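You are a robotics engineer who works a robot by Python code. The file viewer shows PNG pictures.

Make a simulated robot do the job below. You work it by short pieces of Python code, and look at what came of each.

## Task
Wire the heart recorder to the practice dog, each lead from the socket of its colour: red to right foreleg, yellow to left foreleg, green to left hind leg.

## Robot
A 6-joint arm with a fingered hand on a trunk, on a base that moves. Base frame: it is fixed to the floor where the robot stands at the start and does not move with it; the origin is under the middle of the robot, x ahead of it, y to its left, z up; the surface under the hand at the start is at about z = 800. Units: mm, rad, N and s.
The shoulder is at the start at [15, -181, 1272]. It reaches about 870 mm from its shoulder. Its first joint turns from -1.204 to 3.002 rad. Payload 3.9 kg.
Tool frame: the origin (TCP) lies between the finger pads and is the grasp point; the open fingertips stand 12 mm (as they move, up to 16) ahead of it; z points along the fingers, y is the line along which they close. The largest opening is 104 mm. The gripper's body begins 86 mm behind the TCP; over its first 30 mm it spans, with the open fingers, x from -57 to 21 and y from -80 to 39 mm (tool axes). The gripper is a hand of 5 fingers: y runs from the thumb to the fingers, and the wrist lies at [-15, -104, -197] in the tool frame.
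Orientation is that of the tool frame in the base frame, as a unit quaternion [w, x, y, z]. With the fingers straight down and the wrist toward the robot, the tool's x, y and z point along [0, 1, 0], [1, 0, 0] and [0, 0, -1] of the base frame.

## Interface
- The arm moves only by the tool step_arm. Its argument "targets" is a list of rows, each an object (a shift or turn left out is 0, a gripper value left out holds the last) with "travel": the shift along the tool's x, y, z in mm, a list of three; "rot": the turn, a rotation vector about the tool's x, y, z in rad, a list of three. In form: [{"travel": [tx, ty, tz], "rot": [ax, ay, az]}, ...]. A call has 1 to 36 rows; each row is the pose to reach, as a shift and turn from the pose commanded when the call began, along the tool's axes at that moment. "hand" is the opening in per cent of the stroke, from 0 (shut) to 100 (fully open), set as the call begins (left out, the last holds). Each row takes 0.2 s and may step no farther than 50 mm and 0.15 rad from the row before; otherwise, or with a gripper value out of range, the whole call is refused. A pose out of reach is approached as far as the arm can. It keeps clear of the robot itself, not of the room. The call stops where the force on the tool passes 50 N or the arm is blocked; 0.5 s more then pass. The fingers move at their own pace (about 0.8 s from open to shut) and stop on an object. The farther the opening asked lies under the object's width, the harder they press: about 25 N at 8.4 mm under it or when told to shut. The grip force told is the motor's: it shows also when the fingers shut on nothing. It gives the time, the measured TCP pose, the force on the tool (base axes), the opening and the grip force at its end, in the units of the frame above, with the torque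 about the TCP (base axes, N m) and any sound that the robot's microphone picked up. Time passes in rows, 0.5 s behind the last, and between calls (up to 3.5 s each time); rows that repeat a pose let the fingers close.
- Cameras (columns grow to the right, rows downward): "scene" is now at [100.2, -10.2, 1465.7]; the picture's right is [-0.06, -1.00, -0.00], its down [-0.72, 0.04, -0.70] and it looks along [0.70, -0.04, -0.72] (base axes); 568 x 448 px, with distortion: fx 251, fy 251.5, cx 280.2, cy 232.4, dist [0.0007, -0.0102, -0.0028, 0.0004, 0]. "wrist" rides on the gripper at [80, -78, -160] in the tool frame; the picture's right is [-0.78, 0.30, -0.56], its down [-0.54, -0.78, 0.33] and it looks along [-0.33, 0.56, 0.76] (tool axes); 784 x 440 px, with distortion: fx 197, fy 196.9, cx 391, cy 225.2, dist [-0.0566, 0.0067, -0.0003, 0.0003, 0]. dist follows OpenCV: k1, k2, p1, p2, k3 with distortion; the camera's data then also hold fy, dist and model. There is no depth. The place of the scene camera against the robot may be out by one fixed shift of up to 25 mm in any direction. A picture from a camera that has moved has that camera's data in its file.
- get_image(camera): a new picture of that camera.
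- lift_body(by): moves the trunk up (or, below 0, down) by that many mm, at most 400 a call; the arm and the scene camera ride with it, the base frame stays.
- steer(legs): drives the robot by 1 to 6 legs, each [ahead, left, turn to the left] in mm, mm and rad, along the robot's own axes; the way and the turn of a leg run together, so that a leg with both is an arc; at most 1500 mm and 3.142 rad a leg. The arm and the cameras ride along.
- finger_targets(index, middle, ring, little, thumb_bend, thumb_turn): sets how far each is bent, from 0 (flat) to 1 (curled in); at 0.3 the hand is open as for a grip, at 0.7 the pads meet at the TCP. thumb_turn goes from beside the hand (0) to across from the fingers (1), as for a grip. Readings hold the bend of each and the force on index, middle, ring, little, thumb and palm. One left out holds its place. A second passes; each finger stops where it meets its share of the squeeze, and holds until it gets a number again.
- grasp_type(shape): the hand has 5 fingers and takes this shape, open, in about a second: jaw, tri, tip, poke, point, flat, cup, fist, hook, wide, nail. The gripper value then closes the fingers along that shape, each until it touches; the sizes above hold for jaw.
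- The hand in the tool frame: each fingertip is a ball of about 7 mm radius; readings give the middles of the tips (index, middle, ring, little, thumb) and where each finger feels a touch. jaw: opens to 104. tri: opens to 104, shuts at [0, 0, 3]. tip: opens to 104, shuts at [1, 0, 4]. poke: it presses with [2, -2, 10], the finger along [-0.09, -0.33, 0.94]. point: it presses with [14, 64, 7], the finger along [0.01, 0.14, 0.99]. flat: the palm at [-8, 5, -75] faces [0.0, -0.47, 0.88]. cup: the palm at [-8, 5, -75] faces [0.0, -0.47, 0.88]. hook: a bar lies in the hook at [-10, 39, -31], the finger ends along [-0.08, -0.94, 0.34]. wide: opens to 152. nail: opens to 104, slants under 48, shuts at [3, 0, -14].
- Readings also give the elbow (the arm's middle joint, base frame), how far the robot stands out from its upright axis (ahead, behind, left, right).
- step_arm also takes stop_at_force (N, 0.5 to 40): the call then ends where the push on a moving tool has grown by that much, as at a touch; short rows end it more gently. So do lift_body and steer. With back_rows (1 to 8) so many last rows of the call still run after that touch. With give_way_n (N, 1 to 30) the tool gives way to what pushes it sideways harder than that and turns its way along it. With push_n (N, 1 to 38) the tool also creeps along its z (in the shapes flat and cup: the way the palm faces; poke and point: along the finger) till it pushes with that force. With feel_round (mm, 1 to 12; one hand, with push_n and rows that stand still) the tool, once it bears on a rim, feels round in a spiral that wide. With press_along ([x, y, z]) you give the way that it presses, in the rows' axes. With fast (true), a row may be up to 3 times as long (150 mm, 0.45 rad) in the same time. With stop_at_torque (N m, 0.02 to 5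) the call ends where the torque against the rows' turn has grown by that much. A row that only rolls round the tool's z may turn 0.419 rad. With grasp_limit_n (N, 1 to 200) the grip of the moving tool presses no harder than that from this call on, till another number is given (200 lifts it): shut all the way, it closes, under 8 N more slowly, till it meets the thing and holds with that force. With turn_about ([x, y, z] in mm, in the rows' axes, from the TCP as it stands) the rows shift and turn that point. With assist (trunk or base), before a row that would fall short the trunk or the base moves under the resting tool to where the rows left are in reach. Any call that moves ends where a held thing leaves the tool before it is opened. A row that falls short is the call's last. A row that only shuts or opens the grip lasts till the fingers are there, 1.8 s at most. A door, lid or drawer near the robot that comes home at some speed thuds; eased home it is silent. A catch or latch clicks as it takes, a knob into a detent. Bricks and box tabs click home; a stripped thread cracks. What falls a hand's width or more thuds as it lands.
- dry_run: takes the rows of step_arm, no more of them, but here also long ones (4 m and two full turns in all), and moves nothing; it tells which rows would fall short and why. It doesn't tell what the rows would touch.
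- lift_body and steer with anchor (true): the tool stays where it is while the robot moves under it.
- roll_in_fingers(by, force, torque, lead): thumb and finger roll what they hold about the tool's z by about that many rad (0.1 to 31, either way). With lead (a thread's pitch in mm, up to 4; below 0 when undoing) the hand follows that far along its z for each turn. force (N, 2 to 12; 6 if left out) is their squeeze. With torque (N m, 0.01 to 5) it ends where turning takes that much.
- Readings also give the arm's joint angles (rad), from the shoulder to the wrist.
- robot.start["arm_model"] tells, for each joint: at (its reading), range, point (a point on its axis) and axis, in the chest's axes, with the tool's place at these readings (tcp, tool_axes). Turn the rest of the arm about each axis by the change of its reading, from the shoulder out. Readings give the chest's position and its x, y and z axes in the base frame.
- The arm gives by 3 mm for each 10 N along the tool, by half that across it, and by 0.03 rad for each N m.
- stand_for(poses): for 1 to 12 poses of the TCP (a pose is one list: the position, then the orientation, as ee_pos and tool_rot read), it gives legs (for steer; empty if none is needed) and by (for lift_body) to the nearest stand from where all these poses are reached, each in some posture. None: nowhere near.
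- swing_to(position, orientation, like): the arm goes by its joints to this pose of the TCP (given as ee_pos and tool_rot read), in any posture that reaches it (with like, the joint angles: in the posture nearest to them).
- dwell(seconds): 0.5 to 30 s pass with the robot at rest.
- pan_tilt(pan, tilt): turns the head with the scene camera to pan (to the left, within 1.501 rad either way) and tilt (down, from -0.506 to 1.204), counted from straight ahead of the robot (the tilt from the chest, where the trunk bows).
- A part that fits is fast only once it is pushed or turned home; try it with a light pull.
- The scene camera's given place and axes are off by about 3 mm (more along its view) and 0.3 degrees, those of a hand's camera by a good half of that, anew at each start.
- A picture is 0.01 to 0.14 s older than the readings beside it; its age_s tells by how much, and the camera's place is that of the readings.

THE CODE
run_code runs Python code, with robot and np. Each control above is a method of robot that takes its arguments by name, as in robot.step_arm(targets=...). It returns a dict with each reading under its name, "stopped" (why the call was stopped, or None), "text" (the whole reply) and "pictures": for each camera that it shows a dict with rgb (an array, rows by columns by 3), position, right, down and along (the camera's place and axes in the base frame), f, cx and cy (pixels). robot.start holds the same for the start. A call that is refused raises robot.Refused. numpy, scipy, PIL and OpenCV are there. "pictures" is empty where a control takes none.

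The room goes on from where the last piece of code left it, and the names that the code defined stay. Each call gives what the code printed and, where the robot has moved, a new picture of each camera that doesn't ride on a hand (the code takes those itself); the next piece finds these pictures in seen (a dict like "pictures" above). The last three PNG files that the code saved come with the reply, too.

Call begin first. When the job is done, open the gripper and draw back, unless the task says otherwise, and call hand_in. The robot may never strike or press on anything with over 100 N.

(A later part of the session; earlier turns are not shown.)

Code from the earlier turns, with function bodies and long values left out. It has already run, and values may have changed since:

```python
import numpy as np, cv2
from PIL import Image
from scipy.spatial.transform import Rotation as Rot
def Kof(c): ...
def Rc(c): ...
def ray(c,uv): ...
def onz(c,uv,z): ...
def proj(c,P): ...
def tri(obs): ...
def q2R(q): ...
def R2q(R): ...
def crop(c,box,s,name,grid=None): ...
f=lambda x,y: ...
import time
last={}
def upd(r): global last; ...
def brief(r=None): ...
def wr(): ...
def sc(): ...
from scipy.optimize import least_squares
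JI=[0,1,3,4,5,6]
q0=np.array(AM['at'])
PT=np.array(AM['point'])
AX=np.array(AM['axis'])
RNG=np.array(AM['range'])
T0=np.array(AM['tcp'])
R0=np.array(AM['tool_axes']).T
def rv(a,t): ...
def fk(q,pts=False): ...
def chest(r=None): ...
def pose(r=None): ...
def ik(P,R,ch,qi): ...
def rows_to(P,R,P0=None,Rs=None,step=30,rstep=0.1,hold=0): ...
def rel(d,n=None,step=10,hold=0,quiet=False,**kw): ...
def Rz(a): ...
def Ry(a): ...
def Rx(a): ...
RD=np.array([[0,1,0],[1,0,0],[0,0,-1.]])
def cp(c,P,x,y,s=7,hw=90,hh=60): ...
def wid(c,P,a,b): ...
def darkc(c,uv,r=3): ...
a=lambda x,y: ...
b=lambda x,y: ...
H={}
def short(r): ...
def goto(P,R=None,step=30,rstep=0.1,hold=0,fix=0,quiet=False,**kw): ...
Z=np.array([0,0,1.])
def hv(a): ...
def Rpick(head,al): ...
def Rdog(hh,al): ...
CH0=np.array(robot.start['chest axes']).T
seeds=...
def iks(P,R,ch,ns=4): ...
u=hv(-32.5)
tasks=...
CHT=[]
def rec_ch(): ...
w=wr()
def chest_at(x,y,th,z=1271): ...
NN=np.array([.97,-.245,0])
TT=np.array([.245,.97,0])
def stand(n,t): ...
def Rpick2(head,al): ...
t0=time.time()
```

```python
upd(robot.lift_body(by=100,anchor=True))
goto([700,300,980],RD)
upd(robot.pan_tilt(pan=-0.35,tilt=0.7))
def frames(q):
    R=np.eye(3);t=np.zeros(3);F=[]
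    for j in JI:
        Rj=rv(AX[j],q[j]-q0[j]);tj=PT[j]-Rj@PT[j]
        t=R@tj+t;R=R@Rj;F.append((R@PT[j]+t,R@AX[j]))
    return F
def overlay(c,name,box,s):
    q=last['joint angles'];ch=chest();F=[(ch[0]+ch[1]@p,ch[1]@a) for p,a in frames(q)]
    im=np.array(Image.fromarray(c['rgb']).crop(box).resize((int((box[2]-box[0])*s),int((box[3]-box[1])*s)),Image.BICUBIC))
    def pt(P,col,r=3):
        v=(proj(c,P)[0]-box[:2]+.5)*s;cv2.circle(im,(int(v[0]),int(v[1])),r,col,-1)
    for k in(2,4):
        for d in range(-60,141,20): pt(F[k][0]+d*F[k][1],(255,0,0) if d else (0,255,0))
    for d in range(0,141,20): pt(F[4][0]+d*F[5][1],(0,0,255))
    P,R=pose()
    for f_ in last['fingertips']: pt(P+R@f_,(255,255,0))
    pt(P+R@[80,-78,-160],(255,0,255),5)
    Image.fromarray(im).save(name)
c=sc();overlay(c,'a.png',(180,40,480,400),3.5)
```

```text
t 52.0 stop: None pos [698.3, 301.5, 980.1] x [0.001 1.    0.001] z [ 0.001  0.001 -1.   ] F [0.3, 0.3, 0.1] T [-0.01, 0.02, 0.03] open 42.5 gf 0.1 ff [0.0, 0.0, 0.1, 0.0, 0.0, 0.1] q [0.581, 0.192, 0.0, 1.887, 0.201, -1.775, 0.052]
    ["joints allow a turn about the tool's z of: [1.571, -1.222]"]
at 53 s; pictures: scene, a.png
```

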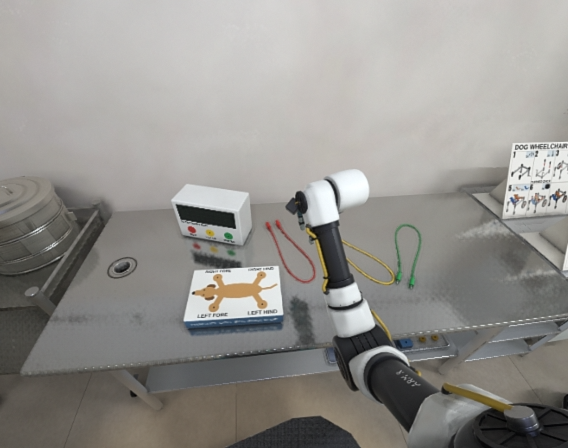

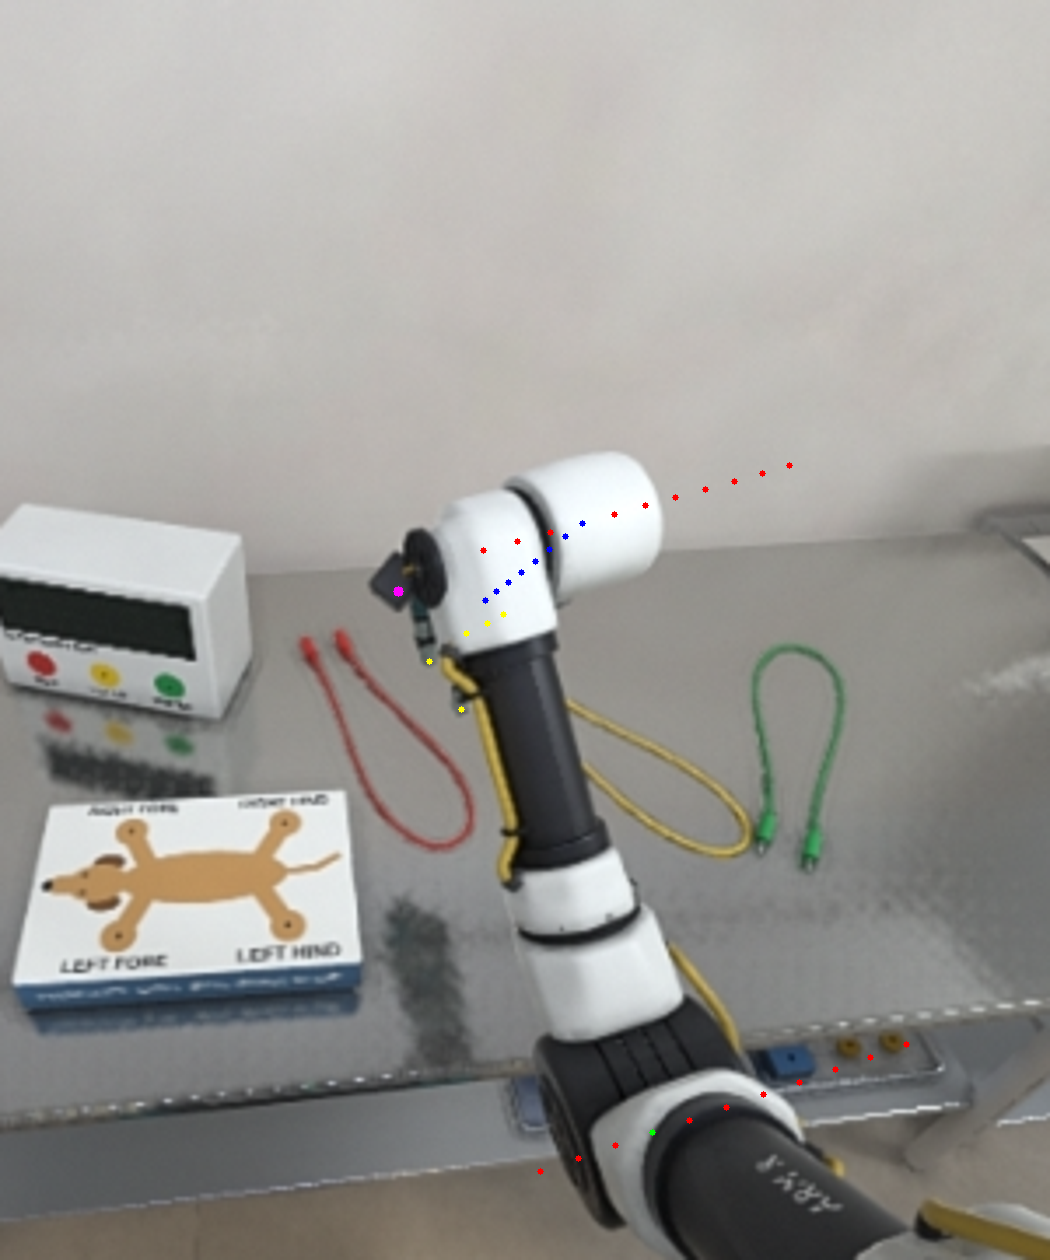

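```python
AXn=[AX[j]/np.linalg.norm(AX[j]) if j in JI else None for j in range(7)]
KK=[np.array([[0,-a[2],a[1]],[a[2],0,-a[0]],[-a[1],a[0],0]]) if a is not None else None for a in AXn]
KK2=[k@k if k is not None else None for k in KK]
I3=np.eye(3)
U_,_,V_=np.linalg.svd(R0);R0=U_@V_
def fk2(q):
    R=I3;t=np.zeros(3);Ps=np.empty((6,3));As=np.empty((6,3))
    for k,j in enumerate(JI):
        Ps[k]=R@PT[j]+t;As[k]=R@AXn[j]
        d=q[j]-q0[j];Rj=I3+np.sin(d)*KK[j]+(1-np.cos(d))*KK2[j]
        t=R@(PT[j]-Rj@PT[j])+t;R=R@Rj
    return R@T0+t,R@R0,Ps,As
def logR(R):
    w=np.array([R[2,1]-R[1,2],R[0,2]-R[2,0],R[1,0]-R[0,1]])/2;s=np.linalg.norm(w);c=(np.trace(R)-1)/2
    return w*np.arctan2(s,c)/s if s>1e-9 else w
def ik(P,R,ch,qi,it=30):
    Pc=ch[1].T@(np.array(P,float)-ch[0]);Rcc=ch[1].T@R;q=np.array(qi,float)
    for i in range(it):
        p,r,Ps,As=fk2(q);e=np.r_[(Pc-p)/200,logR(Rcc@r.T)];n=np.linalg.norm(e)
        if n<1e-3: break
        J=np.vstack([np.cross(As,p-Ps).T/200,As.T])
        dq=np.linalg.solve(J.T@J+(0.002+0.05*min(n,1)**2)*np.eye(6),J.T@e);m=np.abs(dq).max()
        q[JI]=np.clip(q[JI]+dq*min(1,0.5/m),RNG[JI,0],RNG[JI,1])
    return q,n
def boxd(P,c,ang,h):
    d=np.abs((P-c)@Rz(ang))-h
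    return np.linalg.norm(np.maximum(d,0),axis=1)+np.minimum(d.max(1),0)
u=hv(-32.5);lf=hv(57.5)
BOX=dict(table=(683*NN+380*TT+400*Z,-14.2,np.array([317,760,400])),wall=(1200*NN+1000*Z,-14.2,np.array([200,3000,1000])),
 rec=(np.array([951,549,878])+51*u,-32.5,np.array([52,117,78])),dog=(np.array([682,520,820]),-16,np.array([86,130,21])))
def spheres(q,ch):
    p,r,Ps,As=fk2(q);el=Ps[2];wv=Ps[4];a5=As[4];fe=wv-60*a5
    S=[(Ps[1]*(1-f)+el*f,45) for f in(.4,.7)]+[(el,58)]+[(el*(1-f)+fe*f,rr) for f,rr in((.2,45),(.35,42),(.5,33),(.65,32),(.8,32))]+[(fe-15*a5,42),(wv-25*a5,44),(wv+20*a5,46)]
    S+=[(wv+d*As[5],42) for d in(40,75,105)]+[(p+r@[83,-82,-166],26),(p+r@[-15,0,-80],40)]
    return np.array([ch[0]+ch[1]@s[0] for s in S]),np.array([s[1] for s in S])
def clear(q,ch,hand=False):
    C,rr=spheres(q,ch)
    if not hand: C,rr=C[:-1],rr[:-1]
    best=(1e9,None,None)
    for n,(c,a,h) in BOX.items():
        d=boxd(C,c,a,h)-rr;i=int(d.argmin())
        if d[i]<best[0]: best=(round(float(d[i])),n,i)
    return best
def margin(q,ch):
    return min((q[1]+0.1)/0.25,(q[3]-0.45)/0.3,(2.4-q[3])/.3,(1.98-abs(q[5]))/0.25,(abs(q[5])-.2)/.3,(2.85-abs(q[4]))/.3,(3-abs(q[6]))/.3,clear(q,ch)[0]/45)
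SA=[.6,.2,0,1.4,-.5,-1.4,1.5];SB=[.6,.2,0,1.4,2.3,1.5,-1.4]
rng=np.random.default_rng(0)
def find_stand(poses,seed,lo=(20,300,-45,1120),hi=(110,1200,25,1350),N=150,x0=None):
    lo=np.array(lo,float);hi=np.array(hi,float)
    def ev(x):
        ch=chest_at(*stand(*x[:2]),*x[2:]);q=seed;m=9;Q=[]
        for P,R in poses:
            q,e=ik(P,R,ch,q);Q.append(q)
            m=min(m,margin(q,ch) if e<2e-3 else -3-e)
        return m,Q
    best=(-99,None,None)
    for i in range(N):
        x=rng.uniform(lo,hi) if i<N//3 else np.clip(best[1]+rng.normal(size=4)*(hi-lo)*rng.choice([.03,.08,.15]),lo,hi)
        if i==0 and x0 is not None: x=np.array(x0,float)
        m,Q=ev(x)
        if m>best[0]: best=(m,x,Q)
    ch=chest_at(*stand(*best[1][:2]),*best[1][2:])
    print('margin %.2f'%best[0],'n,t,th,z',best[1].round(),'xy',stand(*best[1][:2]).round())
    for q in best[2]: print('     ',q[JI].round(2),clear(q,ch))
    return best
def Rroll(head,al,roll): return rv(hv(head),np.radians(roll))@Rpick(head,al)
t0=time.time()
for sd in(SA,SB):
    print('seed',sd)
    find_stand([([958,278,810],Rpick(-5,40)),([958,278,900],Rpick(-5,40))],sd)
    for roll in(0,25):
        print('roll',roll);find_stand([(H['red']-20*u,Rroll(-32.5,40,roll)),(H['red']-70*u+30*Z,Rroll(-32.5,40,roll))],sd)
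print(time.time()-t0)
```

```text
seed [0.6, 0.2, 0, 1.4, -0.5, -1.4, 1.5]
margin 0.78 n,t,th,z [  98.  799.   25. 1181.] xy [291. 751.]
      [ 0.01  0.92  1.37  0.   -1.18  2.46] (35, 'dog', 8)
      [-0.26  1.34  1.62  0.36 -1.27  2.71] (61, 'rec', 8)
roll 0
margin 1.44 n,t,th,z [  98. 1166.   10. 1257.] xy [ 381. 1107.]
      [ 0.45  0.4   1.03 -0.55 -1.39  2.49] (65, 'rec', 13)
      [ 0.29  0.4   1.37 -0.52 -1.59  2.43] (111, 'table', 13)
roll 25
margin 1.44 n,t,th,z [  55. 1150.    0. 1219.] xy [ 335. 1102.]
      [ 0.73  0.28  0.97 -0.28 -1.28  2.4 ] (65, 'rec', 13)
      [ 0.57  0.29  1.34 -0.26 -1.51  2.38] (106, 'table', 2)
seed [0.6, 0.2, 0, 1.4, 2.3, 1.5, -1.4]
margin 0.64 n,t,th,z [  73.  402.   25. 1187.] xy [169. 372.]
      [ 0.95  0.21  0.78  2.41  1.37 -0.9 ] (29, 'rec', 10)
      [ 0.95  0.24  1.06  2.45  1.57 -1.1 ] (55, 'rec', 10)
roll 0
margin 1.29 n,t,th,z [  87. 1093.    1. 1269.] xy [ 352. 1039.]
      [ 0.7   0.24  0.96  2.45  1.42 -0.85] (65, 'rec', 13)
      [ 0.52  0.23  1.37  2.46  1.62 -0.97] (111, 'table', 13)
roll 25
margin 0.56 n,t,th,z [  69.  918.    3. 1220.] xy [292. 873.]
      [ 0.76  0.1   1.15  2.68  1.54 -0.7 ] (65, 'rec', 13)
      [ 0.64  0.05  1.47  2.63  1.72 -0.78] (101, 'dog', 2)
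6.150043964385986
at 53 s; pictures: none, as the robot has not moved
```

```python
def check(P,R,P0=None,Rs=None,q=None,ch=None):
    if P0 is None: P0,Rs=pose()
    q=np.array(last['joint angles']) if q is None else q;ch=ch or chest()
    w=logR(Rs.T@R);n=int(max(2,np.linalg.norm(P-P0)/25,np.linalg.norm(w)/0.08));worst=(1e9,);emax=0;dq=0
    for i in range(1,n+1):
        qn,e=ik(P0+(P-P0)*i/n,Rs@Rot.from_rotvec(w*i/n).as_matrix(),ch,q);emax=max(emax,e);dq=max(dq,np.abs(qn-q).max());q=qn
        c=clear(q,ch)
        if c[0]<worst[0]: worst=c
    return worst,emax,q,dq
def safe(P,R,mc=20):
    P=np.array(P,float);w,e,q,dq=check(P,R)
    if e>3e-3 or w[0]<mc or dq>0.6: return False,f'model {w} e={e:.3f} dq={dq:.2f} q={q.round(2)}'
    rows=rows_to(P,R,step=45,rstep=0.14)
    if len(rows)>36: rows=rows_to(P,R,step=100,rstep=0.2)
    d=robot.dry_run(targets=rows)
    global lastdry;lastdry=d
    bad='short' in d['text'] and 'no row' not in d['text'].lower()
    return (not bad),d['text'][:300]+f' | {w}'
def go(P,R=None,mc=20,**kw):
    if R is None: R=pose()[1]
    ok,t=safe(P,R,mc)
    if not ok: raise RuntimeError(t)
    return goto(P,R,**kw)
print(safe([720,380,930],Rz(-30)@RD)); print(lastdry)
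print(safe([700,560,930],RD)); print(lastdry)
```

```text
(True, "every row is in reach\nfingertips at the last pose, as now bent (base frame): [[746.0, 365.0, 928.0], [713.0, 373.0, 979.0], [703.0, 361.0, 987.0], [696.0, 352.0, 994.0], [696.0, 393.0, 929.0]] | (134, 'table', 2)")
{'stopped': None, 'text': 'every row is in reach\nfingertips at the last pose, as now bent (base frame): [[746.0, 365.0, 928.0], [713.0, 373.0, 979.0], [703.0, 361.0, 987.0], [696.0, 352.0, 994.0], [696.0, 393.0, 929.0]]', 'every row is in reach': '', 'fingertips at the last pose, as now bent (base frame)': [[746.0, 365.0, 928.0], [713.0, 373.0, 979.0], [703.0, 361.0, 987.0], [696.0, 352.0, 994.0], [696.0, 393.0, 929.0]], 'pictures': {}}
(False, "model (134, 'table', 2) e=0.714 dq=0.10 q=[ 0.49 -0.4   0.    1.68 -0.64 -1.46 -0.08]")
{'stopped': None, 'text': 'every row is in reach\nfingertips at the last pose, as now bent (base frame): [[746.0, 365.0, 928.0], [713.0, 373.0, 979.0], [703.0, 361.0, 987.0], [696.0, 352.0, 994.0], [696.0, 393.0, 929.0]]', 'every row is in reach': '', 'fingertips at the last pose, as now bent (base frame)': [[746.0, 365.0, 928.0], [713.0, 373.0, 979.0], [703.0, 361.0, 987.0], [696.0, 352.0, 994.0], [696.0, 393.0, 929.0]], 'pictures': {}}
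at 53 s; pictures: scene
```

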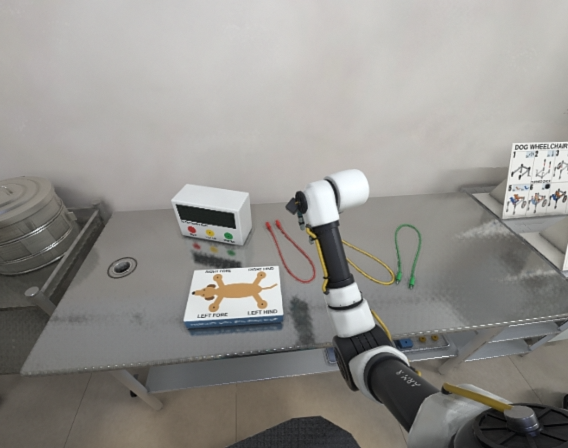

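```python
def safe(P,R,mc=20):
    P=np.array(P,float);w,e,q,dq=check(P,R)
    if e>3e-3 or w[0]<mc or dq>0.6: return False,f'model {w} e={e:.3f} dq={dq:.2f} q={q.round(2)}'
    rows=rows_to(P,R,step=45,rstep=0.14)
    if len(rows)>36: rows=rows_to(P,R,step=100,rstep=0.2)
    d=robot.dry_run(targets=rows)
    return 'every row is in reach' in d['text'],d['text'][:300]+f' | {w}'
def drive(x,y,th,**kw):
    X,Y,T=last['robot x, y, heading'];d=Rz(-np.degrees(T))@np.array([x-X,y-Y,0]);dt=np.radians(th)-T
    legs=[]
    if np.linalg.norm(d)>3: legs.append([float(d[0]),float(d[1]),0.])
    if abs(dt)>0.01: legs.append([0.,0.,float(dt)])
    r=upd(robot.steer(legs=legs,**kw));brief();print('base',r['robot x, y, heading'],'n',round(np.dot(r['robot x, y, heading'][:2],NN[:2])),r['stands out'])
    if r['stopped'] or short(r): raise RuntimeError('drive stopped')
def trunk(z,**kw):
    r=upd(robot.lift_body(by=float(z-last['chest position'][2]),**kw));print('chest',r['chest position'],r['ee_pos'],r['stopped'],short(r))
    if r['stopped']: raise RuntimeError('trunk stopped')
go([640,290,980],RD,quiet=True)
drive(262,800,0)
trunk(1270,anchor=True)
upd(robot.pan_tilt(pan=-0.45,tilt=0.85))
CV=[]
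cand=[([730,500,900],0,0,0),([690,440,900],-35,0,0),([740,480,905],-60,0,-20),([760,500,900],-20,-25,-25),([720,520,900],0,-35,0),([700,470,890],0,-25,20),([720,470,900],35,-15,0),([760,530,900],30,0,20),([800,520,890],0,-20,0),([800,480,930],-30,-20,-30),([680,480,950],0,0,0),([740,400,890],0,-10,0)]
for P,yaw,pit,rol in cand:
    R=Rx(rol)@Ry(pit)@Rz(yaw)@RD
    ok,t=safe(P,R)
    if not ok: print('skip',P,yaw,t[:200]);continue
    goto(P,R,hold=3,quiet=True);c=wr();c['tool']=pose();CV.append(c)
print(len(CV))
tiles=[c['rgb'] for c in CV]+[np.zeros_like(CV[0]['rgb'])]*(12-len(CV))
Image.fromarray(np.vstack([np.hstack(tiles[i*3:i*3+3]) for i in range(4)])).resize((1764,1320)).save('a.png')
```

```text
t 57.4 stop: None pos [749.8, 514.2, 980.3] x [-0.017  1.     0.003] z [-0.     0.003 -1.   ] F [0.5, 0.2, -0.1] T [-0.01, 0.02, -0.03] open 42.5 gf 0.1 ff [0.0, 0.0, 0.1, 0.1, 0.0, 0.0] q [0.424, 0.34, 0.0, 2.122, 0.346, -1.829, 0.175]
base [261.7, 804.1, 0.005] n 57 [538.0, 308.0, 295.0, 359.0]
chest [239.8, 802.6, 1269.9] [750.3, 514.6, 981.1] None False
skip [760, 500, 900] -20 would fall short: row 3, 4, 5, 6, 7 (row 3: the arm would meet the robot's body; short by 6.0 mm and 0.157 rad; another posture of the arm reaches the last pose; with assist the robot looks for a plac
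skip [720, 520, 900] 0 would fall short: row 2, 3, 4, 5, 6, 7, 8, 9 (row 2: the arm would meet the robot's body; short by 4.0 mm and 0.105 rad; another posture of the arm reaches the last pose; with assist the robot looks f
10
at 83 s; pictures: scene, a.png
```

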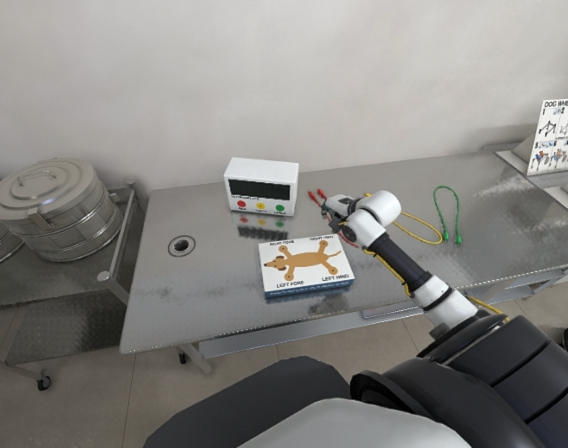

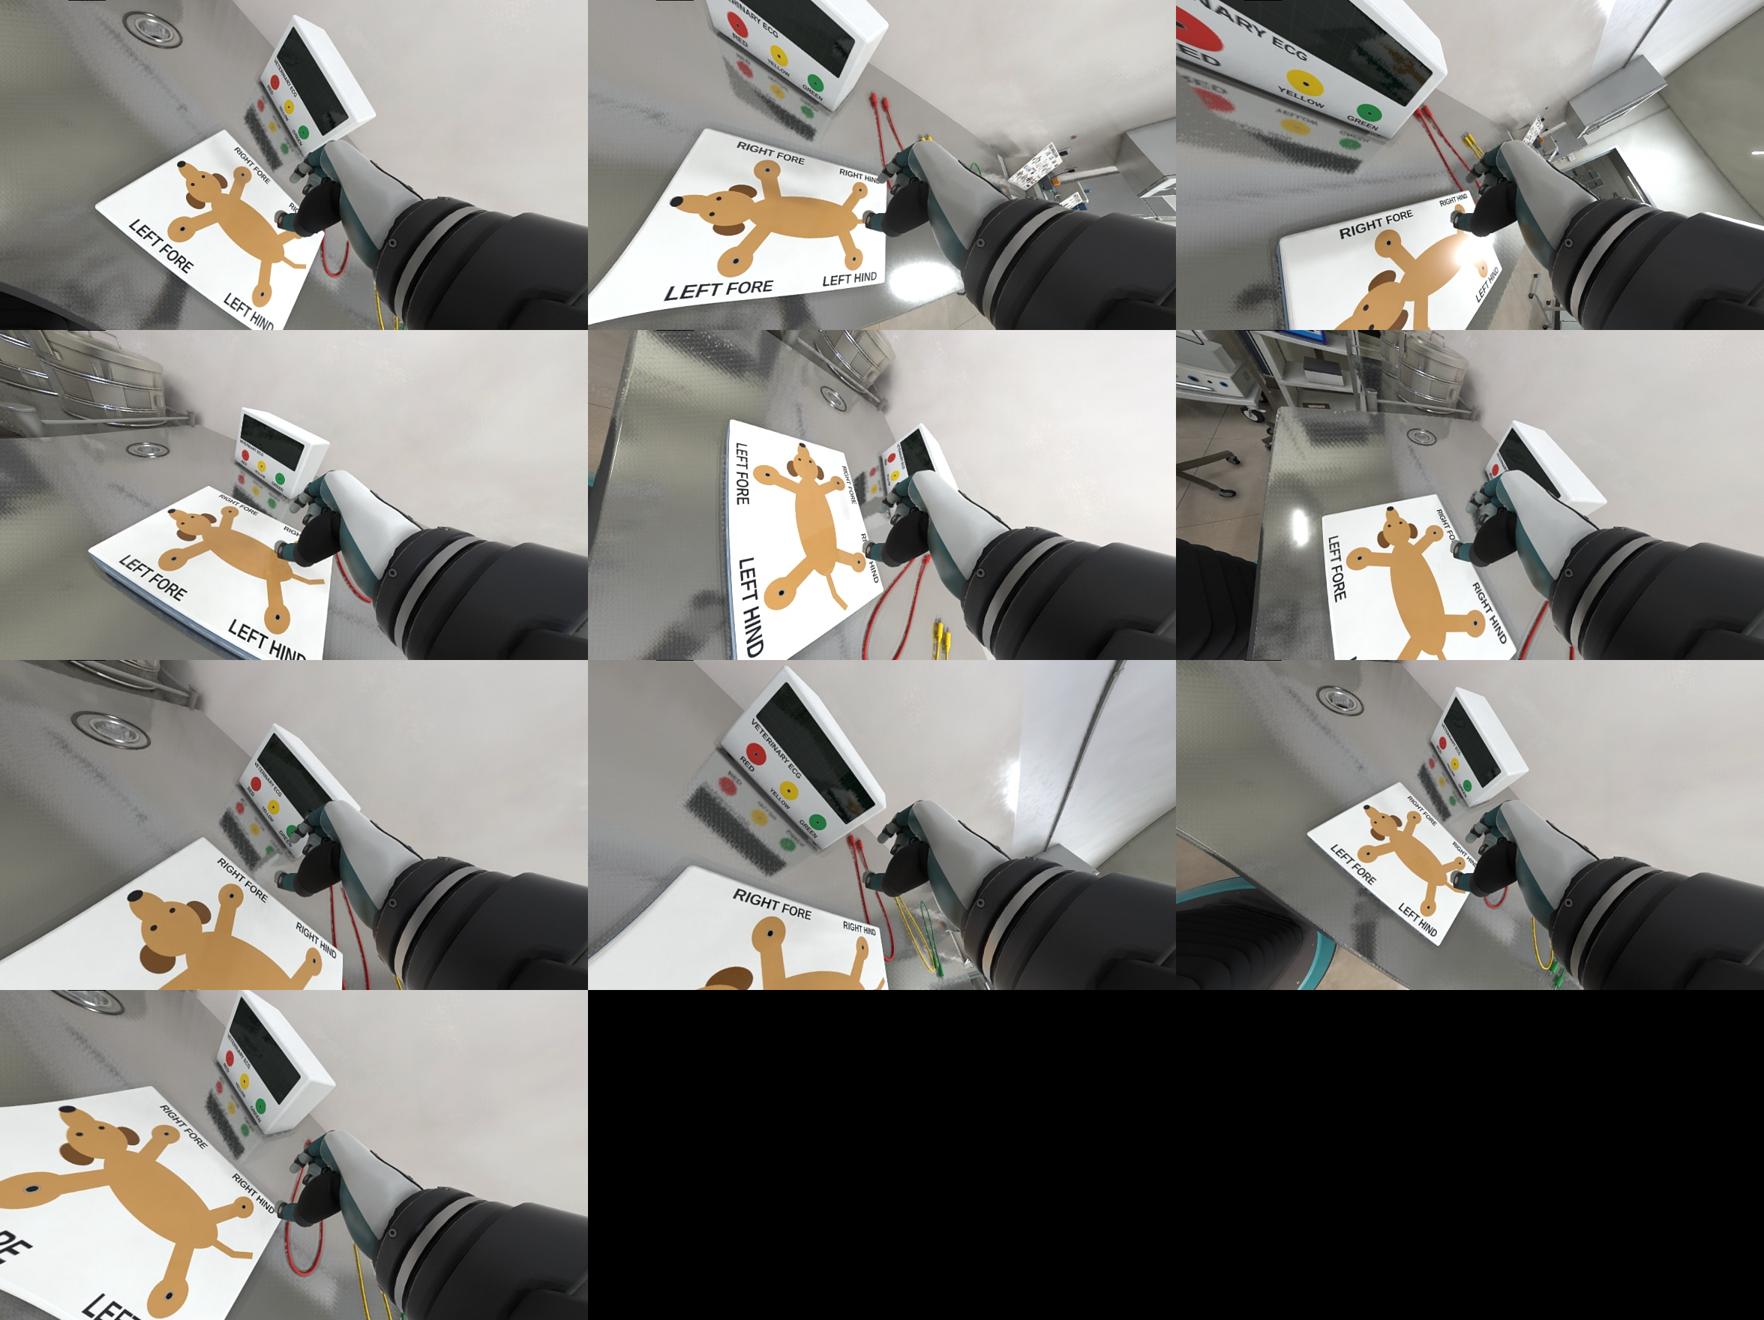

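```python
vis={0:'RF LF LH red yellow green',1:'RF RH LF LH red yellow green',2:'RF yellow green',3:'RF LF LH red yellow green',4:'RF RH LF LH red',5:'RF RH LF',6:'RF RH red yellow',7:'RF RH red yellow green',8:'RF RH LF LH red yellow green',9:'RF RH LF LH red yellow green'}
def detect(c,n,P=None):
    P=H[n] if P is None else P
    uv=proj(c,P)[0];dist=np.linalg.norm(P-c['position']);sc_=197/dist
    g=c['rgb'].astype(float).max(2);u,v=int(round(uv[0])),int(round(uv[1]));r=int(max(3,5*sc_))
    gs=cv2.GaussianBlur(g,(0,0),0.8)-cv2.GaussianBlur(g,(0,0),2.5*max(1,sc_))
    p=gs[v-r:v+r+1,u-r:u+r+1];j,i=np.unravel_index(p.argmin(),p.shape);u,v=u-r+i,v-r+j
    q=(P-c['position'])@Rc(c);k=1/(q[2]/dist)
    r=int(np.ceil(4.0*sc_*k*k))+ (1 if len(n)==2 else 0)
    p=g[v-r:v+r+1,u-r:u+r+1];bg=np.median(np.r_[p[0],p[-1],p[:,0],p[:,-1]]);wgt=np.clip(bg-p-0.3*(bg-p.min()),0,None)
    yy,xx=np.mgrid[-r:r+1,-r:r+1]
    return np.array([u+(wgt*xx).sum()/wgt.sum(),v+(wgt*yy).sum()/wgt.sum()])
OBS=[(i,n,detect(CV[i],n)) for i in vis for n in vis[i].split()]
names=['RF','RH','LF','LH','red','yellow','green']
CAMT=np.array([80,-78,-160.])
print([(c['tool'][1].T@(c['position']-c['tool'][0])).round(1).tolist() for c in CV[:4]])
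CAMR=Rot.from_matrix(np.array([c['tool'][1].T@Rc(c) for c in CV])).mean().as_matrix()
def adj(c,x):
    R=Rc(c);R2=R@Rot.from_rotvec(x[3:6]).as_matrix()
    d=dict(c);d['position']=c['position']+R@x[:3];d['right'],d['down'],d['along']=R2.T;d['f']=c['f']*(1+x[6]);d['fy']=c['fy']*(1+x[6]);return d
def resid(x):
    r=[]
    Cs=[adj(adj(c,x[:7]),np.r_[x[28+6*i:34+6*i],0]) for i,c in enumerate(CV)]
    for i,n,uv in OBS:
        k=names.index(n);r+=list((proj(Cs[i],x[7+3*k:10+3*k])[0]-uv)/0.2)
    r+=list(x[:3]/2)+list(x[3:6]/0.004)+[x[6]/0.003]
    for i in range(len(CV)): r+=list(x[28+6*i:31+6*i]/0.6)+list(x[31+6*i:34+6*i]/0.002)
    return np.array(r)
x0=np.r_[np.zeros(7),np.concatenate([H[n] for n in names]),np.zeros(6*len(CV))]
s=least_squares(resid,x0,loss='soft_l1',x_scale='jac')
cov=np.linalg.inv(s.jac.T@s.jac)
print('cam',s.x[:3],np.degrees(s.x[3:6]),s.x[6],'sd',np.sqrt(np.diag(cov))[:3],np.degrees(np.sqrt(np.diag(cov))[3:6]))
for k,n in enumerate(names): print(n,s.x[7+3*k:10+3*k],np.sqrt(np.diag(cov))[7+3*k:10+3*k])
print('px rms',np.sqrt(np.mean(s.fun[:2*len(OBS)]**2))*.2,[(i,n,np.round(s.fun[2*k:2*k+2]*.2,1)) for k,(i,n,uv) in enumerate(OBS) if np.abs(s.fun[2*k:2*k+2]).max()>2.5])
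print((s.x[28:].reshape(-1,6)*[1,1,1,1000,1000,1000]).round(1))
```

```text
[[80.0, -77.7, -159.0], [79.3, -77.5, -158.9], [79.2, -76.7, -158.8], [79.2, -78.8, -157.3]]
cam [1.466 0.812 0.066] [-0.131  0.193  0.083] 0.0002298796416354613 sd [0.877 0.801 0.932] [0.124 0.128 0.151]
RF [745.612 558.064 843.267] [0.581 0.631 1.219]
RH [709.8   433.533 842.813] [0.585 0.6   1.312]
LF [649.869 585.669 843.346] [0.716 0.739 1.235]
LH [613.761 461.264 843.021] [0.769 0.601 1.261]
red [988.499 606.011 843.03 ] [1.746 1.082 1.505]
yellow [950.354 548.294 842.871] [1.379 0.893 1.415]
green [911.908 490.318 842.725] [1.148 0.806 1.356]
px rms 0.49719449929074183 [(8, 'green', array([-2.4, -4.5]))]
[[-0.1  0.9 -0.1 -1.1 -0.9 -1.5]
 [-0.7  0.   0.1 -0.2 -0.5  0.9]
 [-0.1 -0.2 -0.2  0.9 -0.9 -0.2]
 [ 0.4 -0.7 -0.2  0.9  0.1  0.4]
 [-0.1 -0.1  0.1  0.4  0.2 -0.1]
 [-0.1 -0.4  0.1  0.7  0.   1.2]
 [ 0.1 -0.2  0.6  0.4  0.9  0. ]
 [-0.   0.4 -0.7 -0.7 -0.2 -0.2]
 [ 0.4  0.6  0.3 -1.4  1.4 -0.3]
 [ 0.2  0.1  0.1 -0.6  0.7 -0. ]]
at 83 s; pictures: none, as the robot has not moved
```

```python
OBS=[o for o in OBS if not(o[0]==8 and o[1]=='green')]
def resid2(x,mode):
    r=[]
    if mode=='tool':
        Cs=[]
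        for c in CV:
            d=dict(c);P,R=c['tool'];d['position']=P+R@[79.5,-77.7,-158.6];d['right'],d['down'],d['along']=(R@CAMR).T;Cs.append(adj(d,x[:7]))
    else: Cs=[adj(c,x[:7]) for c in CV]
    for i,n,uv in OBS:
        k=names.index(n);r+=list((proj(Cs[i],x[7+3*k:10+3*k])[0]-uv)/0.2)
    r+=list(x[:3]/2)+list(x[3:6]/0.004)+[x[6]/0.003]
    return np.array(r)
for mode in('cam','tool'):
    s2=least_squares(resid2,x0[:28],args=(mode,),x_scale='jac')
    print(mode,np.sqrt(np.mean(s2.fun[:2*len(OBS)]**2))*.2,s2.x[:3],np.degrees(s2.x[3:6]),s2.x[6]);print(s2.x[7:].reshape(-1,3))
s=least_squares(resid,x0,loss='soft_l1',x_scale='jac')
print('full',np.sqrt(np.mean(s.fun[:2*len(OBS)]**2))*.2,s.x[:7]);print((s.x[28:].reshape(-1,6)*[1,1,1,1000,1000,1000]).std(0))
A=np.array([c['tool'][1].T@(c['position']-c['tool'][0]) for c in CV]);print(A.mean(0),A.std(0))
A=np.array([logR(CAMR.T@c['tool'][1].T@Rc(c)) for c in CV]);print(A.std(0))
print(CAMR)
```

```text
cam 0.5396668574264899 [0.847 0.765 0.18 ] [-0.288  0.284  0.022] -0.0006859620248893165
[[745.422 557.924 842.638]
 [709.24  433.053 842.297]
 [649.456 585.809 842.605]
 [613.25  461.295 842.149]
 [987.749 605.551 842.516]
 [949.029 548.122 842.734]
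 [910.935 490.299 842.534]]
tool 0.44380813660049806 [ 2.126 -0.467 -1.814] [-0.18  -0.121 -0.144] 0.0035821023872650735
[[745.771 559.214 843.524]
 [709.831 434.388 844.624]
 [649.647 586.739 843.418]
 [613.921 461.157 843.109]
 [991.063 608.434 841.865]
 [952.653 550.098 841.735]
 [913.332 491.894 842.331]]
full 0.04705215015670795 [ 1.47   0.803  0.068 -0.002  0.003  0.001  0.   ]
[0.302 0.443 0.326 0.882 0.766 0.689]
[  79.657  -78.025 -158.415] [0.599 0.694 0.789]
[0.001 0.001 0.002]
[[-0.776 -0.536 -0.334]
 [ 0.297 -0.776  0.556]
 [-0.557  0.333  0.761]]
at 83 s; pictures: none, as the robot has not moved
```

```python
for k,n in enumerate(names): H[n]=s.x[7+3*k:10+3*k].copy()
CT0=np.array([79.66,-78.0,-158.4]);CT=CT0+CAMR@s.x[:3];CR=CAMR@Rot.from_rotvec(s.x[3:6]).as_matrix()
def setcam(c,P,R):
    d=dict(c);d['position']=P+R@CT;d['right'],d['down'],d['along']=(R@CR).T;d['tool']=(P,R);return d
def fuse(c,tool):
    P,R=tool;R2=Rc(c)@CAMR.T;Rm=Rot.from_matrix([R,R2]).mean().as_matrix()
    P2=c['position']-R2@CT0
    return setcam(c,(P+P2)/2,Rm)
def W():
    c=fuse(wr(),pose());c['tips']=np.array(last['fingertips']);return c
def toolcam(c): return setcam(c,np.zeros(3),np.eye(3))
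def show(c,P,name,hw=60,hh=45,s=8,marks=(),lines=(),grid=10):
    u=np.round(proj(c,P)[0]).astype(int);box=(u[0]-hw,u[1]-hh,u[0]+hw,u[1]+hh)
    crop(c,box,s,name,grid);im=np.array(Image.open(name))
    f=lambda Q:tuple(np.round((proj(c,Q)[0]-box[:2]+.5)*s-.5).astype(int).tolist())
    for Q in marks: cv2.drawMarker(im,f(Q),(0,255,255),0,9,1)
    for L in lines:
        for a_,b_ in zip(L[:-1],L[1:]): cv2.line(im,f(a_),f(b_),(0,255,255),1)
    Image.fromarray(im).save(name);return im
print('rec heading',np.degrees(np.arctan2(*(H['red']-H['green'])[[1,0]]))-90,np.linalg.norm(H['red']-H['yellow']),np.linalg.norm(H['green']-H['yellow']))
RV=[]
for P,R in [([820,300,880],Ry(-15)@RD),([860,220,860],Ry(-25)@Rz(-15)@RD),([830,260,870],Rz(-35)@Ry(-10)@RD)]:
    ok,t=safe(P,R)
    if not ok: print(t);continue
    goto(P,R,hold=3,quiet=True);RV.append(W())
for i,c in enumerate(RV): show(c,[945,298,808],f'v{i}.png')
```

```text
rec heading -33.536537223615944 69.15860074343098 69.52449388966308
at 90 s; pictures: scene, v0.png, v1.png, v2.png
```

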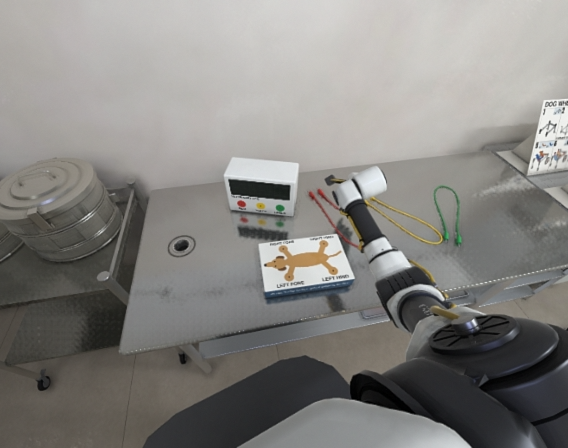

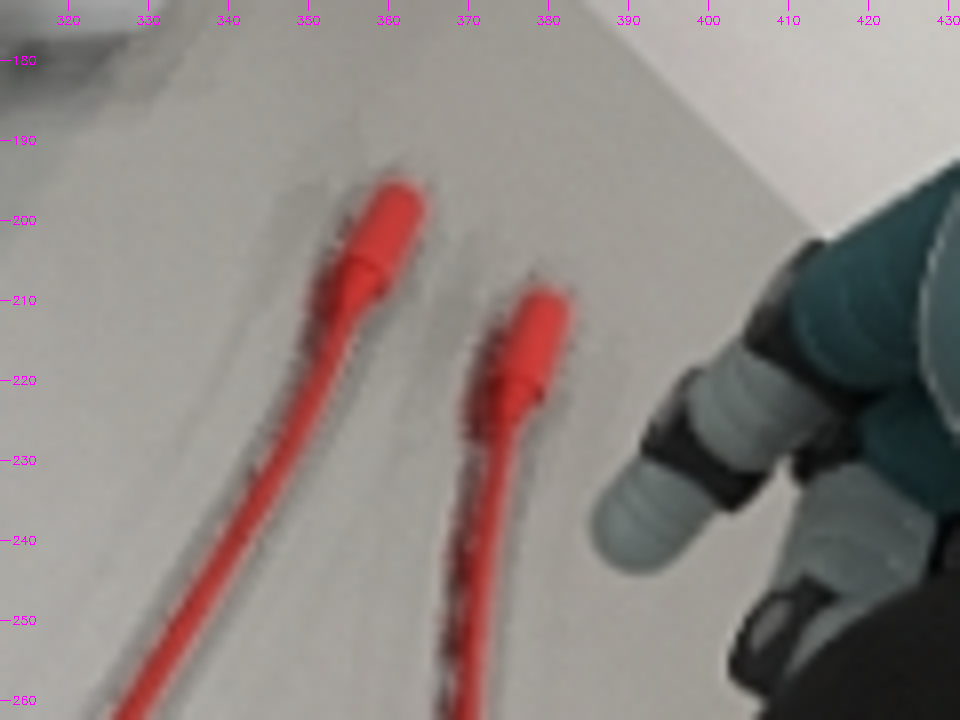

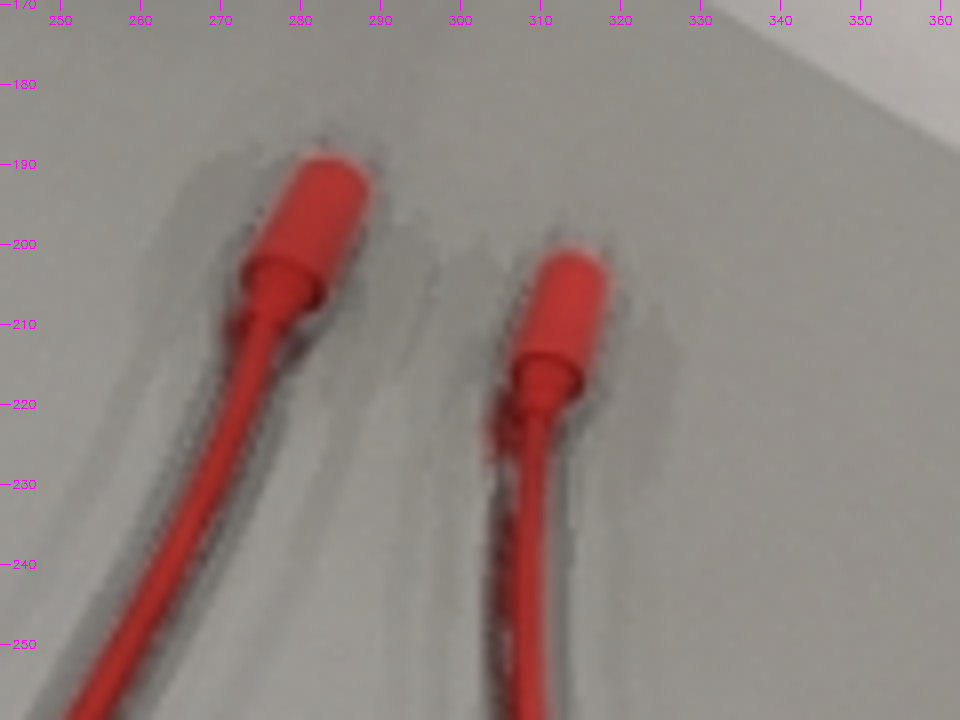

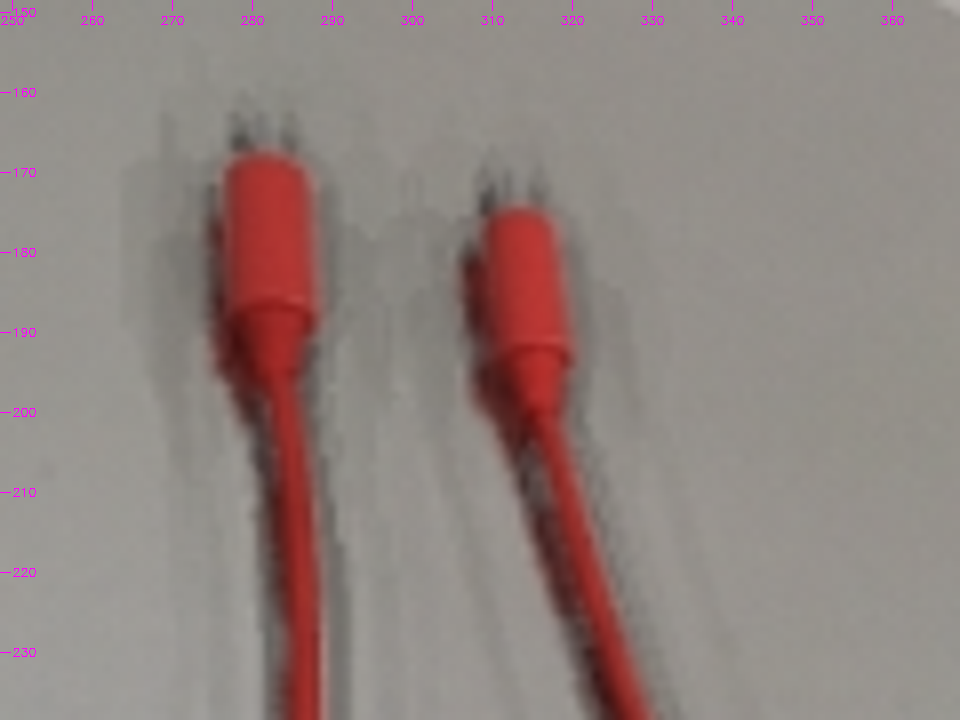

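```python
from scipy.ndimage import map_coordinates
from scipy.spatial import ConvexHull
def sig(c,col):
    a=c['rgb'].astype(float);R,G,B=a[...,0],a[...,1],a[...,2]
    return dict(red=R-(G+B)/2,yellow=(R+G)/2-B,green=G-(R+B)/2)[col]
def perp(d):
    a=np.cross(d,[0,0,1.] if abs(d[2])<.9 else [1.,0,0]);a/=np.linalg.norm(a);return a,np.cross(d,a)
PR,PL=6.0,28.0
def contour(c,F,d,r=None,L=None):
    # F: centre of the body's front face, d: direction of the pin. returns 3d pts, 3d outward normals, tags
    r=r or PR;L=L or PL
    pts=[];nr=[];tag=[]
    v=c['position']-F;al=v@d;vp=v-al*d;D=np.linalg.norm(vp);e1=vp/D;e2=np.cross(d,e1);k=r/D
    for sg in(1,-1):
        n=k*e1+sg*np.sqrt(1-k*k)*e2
        for s_ in np.linspace(2,L-2,9): pts.append(F-s_*d+r*n);nr.append(n);tag.append('s')
    sf=-1 if al>0 else 1
    for t in(-55,-38,-22,22,38,55,0):
        n=sf*np.cos(np.radians(t))*e1+np.sin(np.radians(t))*e2
        if abs(t)<30 and al>-0.3*D: continue
        tg=np.cross(d,n);m=np.cross(tg,F+r*n-c['position']);m/=np.linalg.norm(m)
        if m@(d+0.3*n)<0: m=-m
        pts.append(F+r*n);nr.append(m);tag.append('f')
    return np.array(pts),np.array(nr),tag
def edges(c,col,F,d,w=3.5,skip=None):
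    S=sig(c,col);pts,nr,tag=contour(c,F,d);uv=proj(c,pts);n2=proj(c,pts+nr*.5)-uv;n2/=np.linalg.norm(n2,axis=1)[:,None]
    ts=np.arange(-w,w+.01,.25);out=[]
    for k,(p,n) in enumerate(zip(uv,n2)):
        if skip and skip(k,pts[k],p): continue
        v=map_coordinates(S,[p[1]+ts*n[1],p[0]+ts*n[0]],order=1)
        hi=v[:len(ts)//2].max();lo=v[-4:].mean()
        if hi<35 or lo>0.3*hi: continue
        i0=v[:len(ts)//2].argmax();h=(hi+max(lo,0))/2;idx=np.where(v[i0:]<h)[0]
        if not len(idx): continue
        i=i0+idx[0];t=ts[i-1]+.25*(v[i-1]-h)/(v[i-1]-v[i]);out.append((k,p+t*n,n))
    return out
def fitplug(cs,col,F,d,prior=None,skip=None,it=4,verbose=True):
    F=np.array(F,float);d=np.array(d,float)/np.linalg.norm(d)
    for _ in range(it):
        E=[edges(c,col,F,d,skip=skip) for c in cs];a,b=perp(d);C0=[contour(c,F,d) for c in cs]
        def un(x):
            dd=d+x[3]*a+x[4]*b;return F+x[:3],dd/np.linalg.norm(dd)
        def res(x):
            F2,d2=un(x);r=[];Q=rv(np.cross(d,d2)+1e-12*a,np.arccos(np.clip(d@d2,-1,1)))
            for c,e,c0 in zip(cs,E,C0):
                uv=proj(c,F2+(c0[0]-F)@Q.T);r+=[((uv[k]-p)@n+x[5])/0.3 for k,p,n in e]
            r+=[x[5]/0.3]+list(x[:3]/20)+list(x[3:5]/1)
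            if prior: r+=list(prior(F2,d2))
            return np.array(r)
        s_=least_squares(res,np.zeros(6),loss='soft_l1');F,d=un(s_.x)
    if verbose: print('fit F',F,'d',d,'head %.1f elev %.1f'%(np.degrees(np.arctan2(d[1],d[0])),np.degrees(np.arcsin(d[2]))),'n',[len(e) for e in E],'rms %.2f bias %.2f'%(np.sqrt(np.mean(s_.fun**2))*.3,s_.x[5]))
    return F,d
def wire(c,F,d):
    a,b=perp(d);ci=lambda C,r:[C+r*(np.cos(t)*a+np.sin(t)*b) for t in np.linspace(0,2*np.pi,25)]
    p=contour(c,F,d)[0]
    return [ci(F,PR),ci(F-PL*d,PR),[p[0],p[8]],[p[9],p[17]],[F,F+16*d]]
def px(c,P,x,y,s=8,hw=60,hh=45):
    u=np.round(proj(c,P)[0]).astype(int); return (u[0]-hw+(x+.5)/s-.5,u[1]-hh+(y+.5)/s-.5)
ZT=802.
PL_={}
for n,(f_,r_) in dict(r1=((268,182),(274,327)),r2=((519,230),(534,363))).items():
    F=onz(RV[2],px(RV[2],[945,298,808],*f_),808);B=onz(RV[2],px(RV[2],[945,298,808],*r_),808);print(F,B,np.linalg.norm(F-B))
    PL_[n]=fitplug(RV,'red',F,F-B,prior=lambda F,d:[d[2]/0.03])
for i in(1,2): show(RV[i],[945,298,808],f'v{i}.png',lines=wire(RV[i],*PL_['r1'])+wire(RV[i],*PL_['r2']))
```

```text
[974.54  327.739 808.   ] [946.565 328.769 808.   ] 27.993084549799235
fit F [977.21  326.839 805.417] d [ 0.999 -0.037 -0.024] head -2.1 elev -1.4 n [25, 25, 25] rms 0.26 bias -0.27
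[973.987 288.165 808.   ] [946.105 289.517 808.   ] 27.915145746741242
fit F [975.485 286.695 805.723] d [ 0.998 -0.052 -0.018] head -3.0 elev -1.0 n [25, 25, 24] rms 0.21 bias -0.28
at 90 s; pictures: v1.png, v2.png
```

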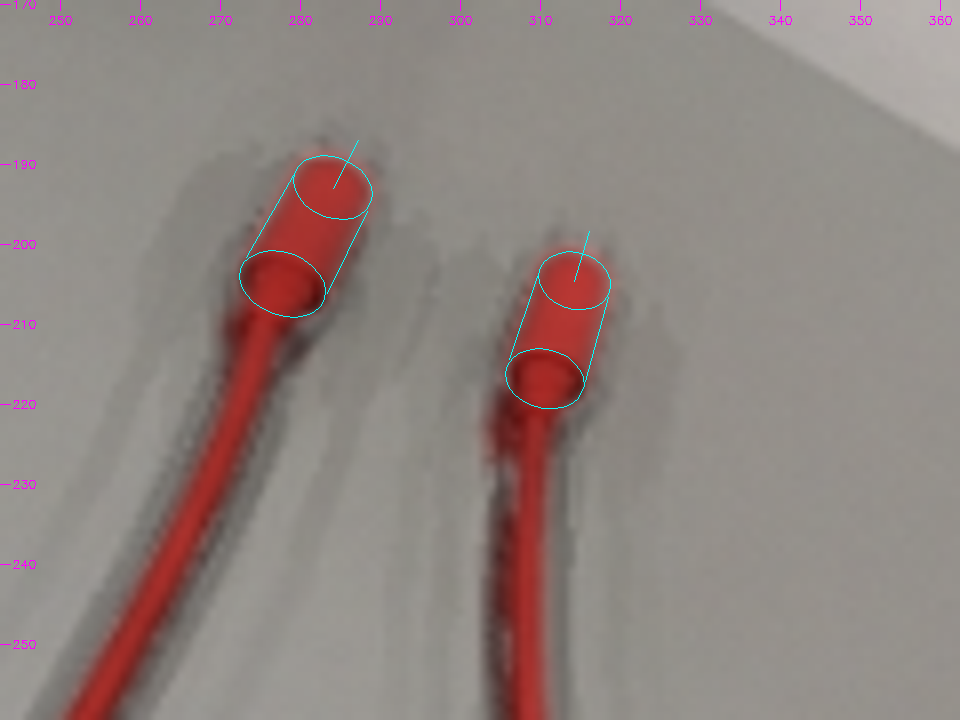

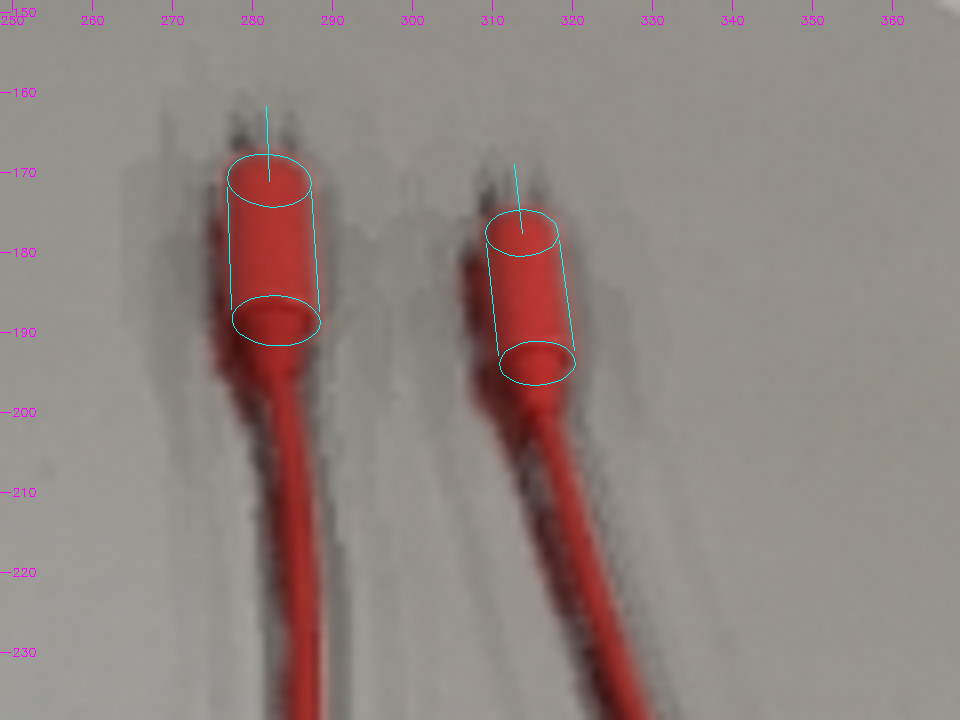

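```python
RH_=-33.5;u=hv(RH_);lf=hv(RH_+90)
BOX['rec']=(np.array([H['yellow'][0],H['yellow'][1],878])+51*u,RH_,np.array([52,116,78]))
def pickpose(F,head,al,back=17,z=807.5,dhead=0):
    R=Rpick(head+dhead,al);C=np.array([F[0],F[1],z])-back*hv(head)
    return C-R@[0,0,3.5],R
for nm,dh,al in(('r1',0,40),('r1',10,40),('r1',18,40),('r1',10,35),('r2',0,40),('r2',0,35)):
    F,d=PL_[nm];P,R=pickpose(F,-2.5,al,dhead=dh);print(nm,dh,al)
    b_=find_stand([(P,R),(P+[-20,0,70],R)],SA,N=200)
    ch=chest_at(*stand(*b_[1][:2]),*b_[1][2:]);C,rr=spheres(b_[2][0],ch);print('   rec',(boxd(C,*BOX['rec'])-rr).round(),'\n   dog',(boxd(C,*BOX['dog'])-rr).round())
```

```text
r1 0 40
margin 0.27 n,t,th,z [ 106.  819.   -2. 1254.] xy [304. 769.]
      [ 0.7   0.15  0.62 -0.77 -0.75  2.19] (12, 'rec', 14)
      [ 0.59  0.17  1.06 -0.57 -1.02  1.93] (36, 'rec', 12)
   rec [489. 399. 302. 256. 215. 180. 139.  96.  35.  20.  20.  15.  22.  30.  12.  56.] 
   dog [327. 231. 125. 108.  95.  87.  72.  56.  34.  69. 102.  89.  96. 106. 201. 132.]
r1 10 40
margin 0.44 n,t,th,z [  38.  853.   13. 1178.] xy [246. 818.]
      [ 0.59  0.58  0.95 -0.16 -0.85  1.84] (20, 'rec', 14)
      [ 0.5   0.69  1.26 -0.02 -1.09  1.81] (54, 'rec', 8)
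   rec [482. 402. 319. 272. 229. 193. 148. 103.  34.  35.  51.  40.  43.  46.  20.  65.] 
   dog [277. 181.  73.  57.  54.  58.  54.  48.  41.  69.  94.  84.  92. 104. 193. 136.]
r1 18 40
margin 0.64 n,t,th,z [ 106.  907.   12. 1190.] xy [325. 854.]
      [ 0.2   0.79  1.26  0.12 -0.77  1.85] (29, 'rec', 14)
      [-0.    1.04  1.53  0.27 -0.9   2.03] (70, 'rec', 13)
   rec [452. 391. 333. 286. 244. 208. 164. 120.  50.  55.  71.  59.  59.  59.  29.  72.] 
   dog [267. 183.  87.  69.  63.  65.  58.  51.  34.  65.  93.  83.  91. 105. 188. 141.]
r1 10 35
margin 0.38 n,t,th,z [  60.  934.   12. 1149.] xy [287. 891.]
      [ 0.53  0.76  1.07  0.09 -0.96  1.7 ] (17, 'rec', 14)
      [ 0.42  0.92  1.34  0.24 -1.15  1.75] (46, 'rec', 8)
   rec [461. 384. 305. 257. 214. 178. 133.  87.  18.  20.  43.  32.  37.  42.  17.  62.] 
   dog [249. 160.  59.  52.  53.  61.  60.  59.  64.  87. 109.  98. 103. 113. 206. 141.]
r2 0 40
margin 0.78 n,t,th,z [  71.  683.   25. 1227.] xy [236. 646.]
      [ 0.39  0.52  1.04 -0.4  -1.11  2.31] (35, 'dog', 8)
      [ 0.3   0.62  1.37 -0.26 -1.35  2.24] (52, 'rec', 8)
   rec [464. 391. 317. 270. 229. 193. 149. 105.  37.  35.  43.  48.  57.  64.  35.  91.] 
   dog [281. 184.  79.  70.  63.  62.  54.  45.  35.  73. 109.  97. 104. 115. 209. 145.]
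r2 0 35
margin 0.62 n,t,th,z [  92.  636.   25. 1304.] xy [245. 594.]
      [ 0.51  0.36  0.67 -0.6  -0.99  2.41] (28, 'rec', 9)
      [ 0.36  0.42  1.13 -0.44 -1.27  2.24] (47, 'rec', 8)
   rec [486. 398. 302. 256. 215. 180. 138.  97.  36.  28.  36.  42.  52.  61.  31.  88.] 
   dog [345. 252. 151. 136. 119. 109.  90.  72.  46.  89. 127. 111. 116. 124. 223. 150.]
at 90 s; pictures: none, as the robot has not moved
```

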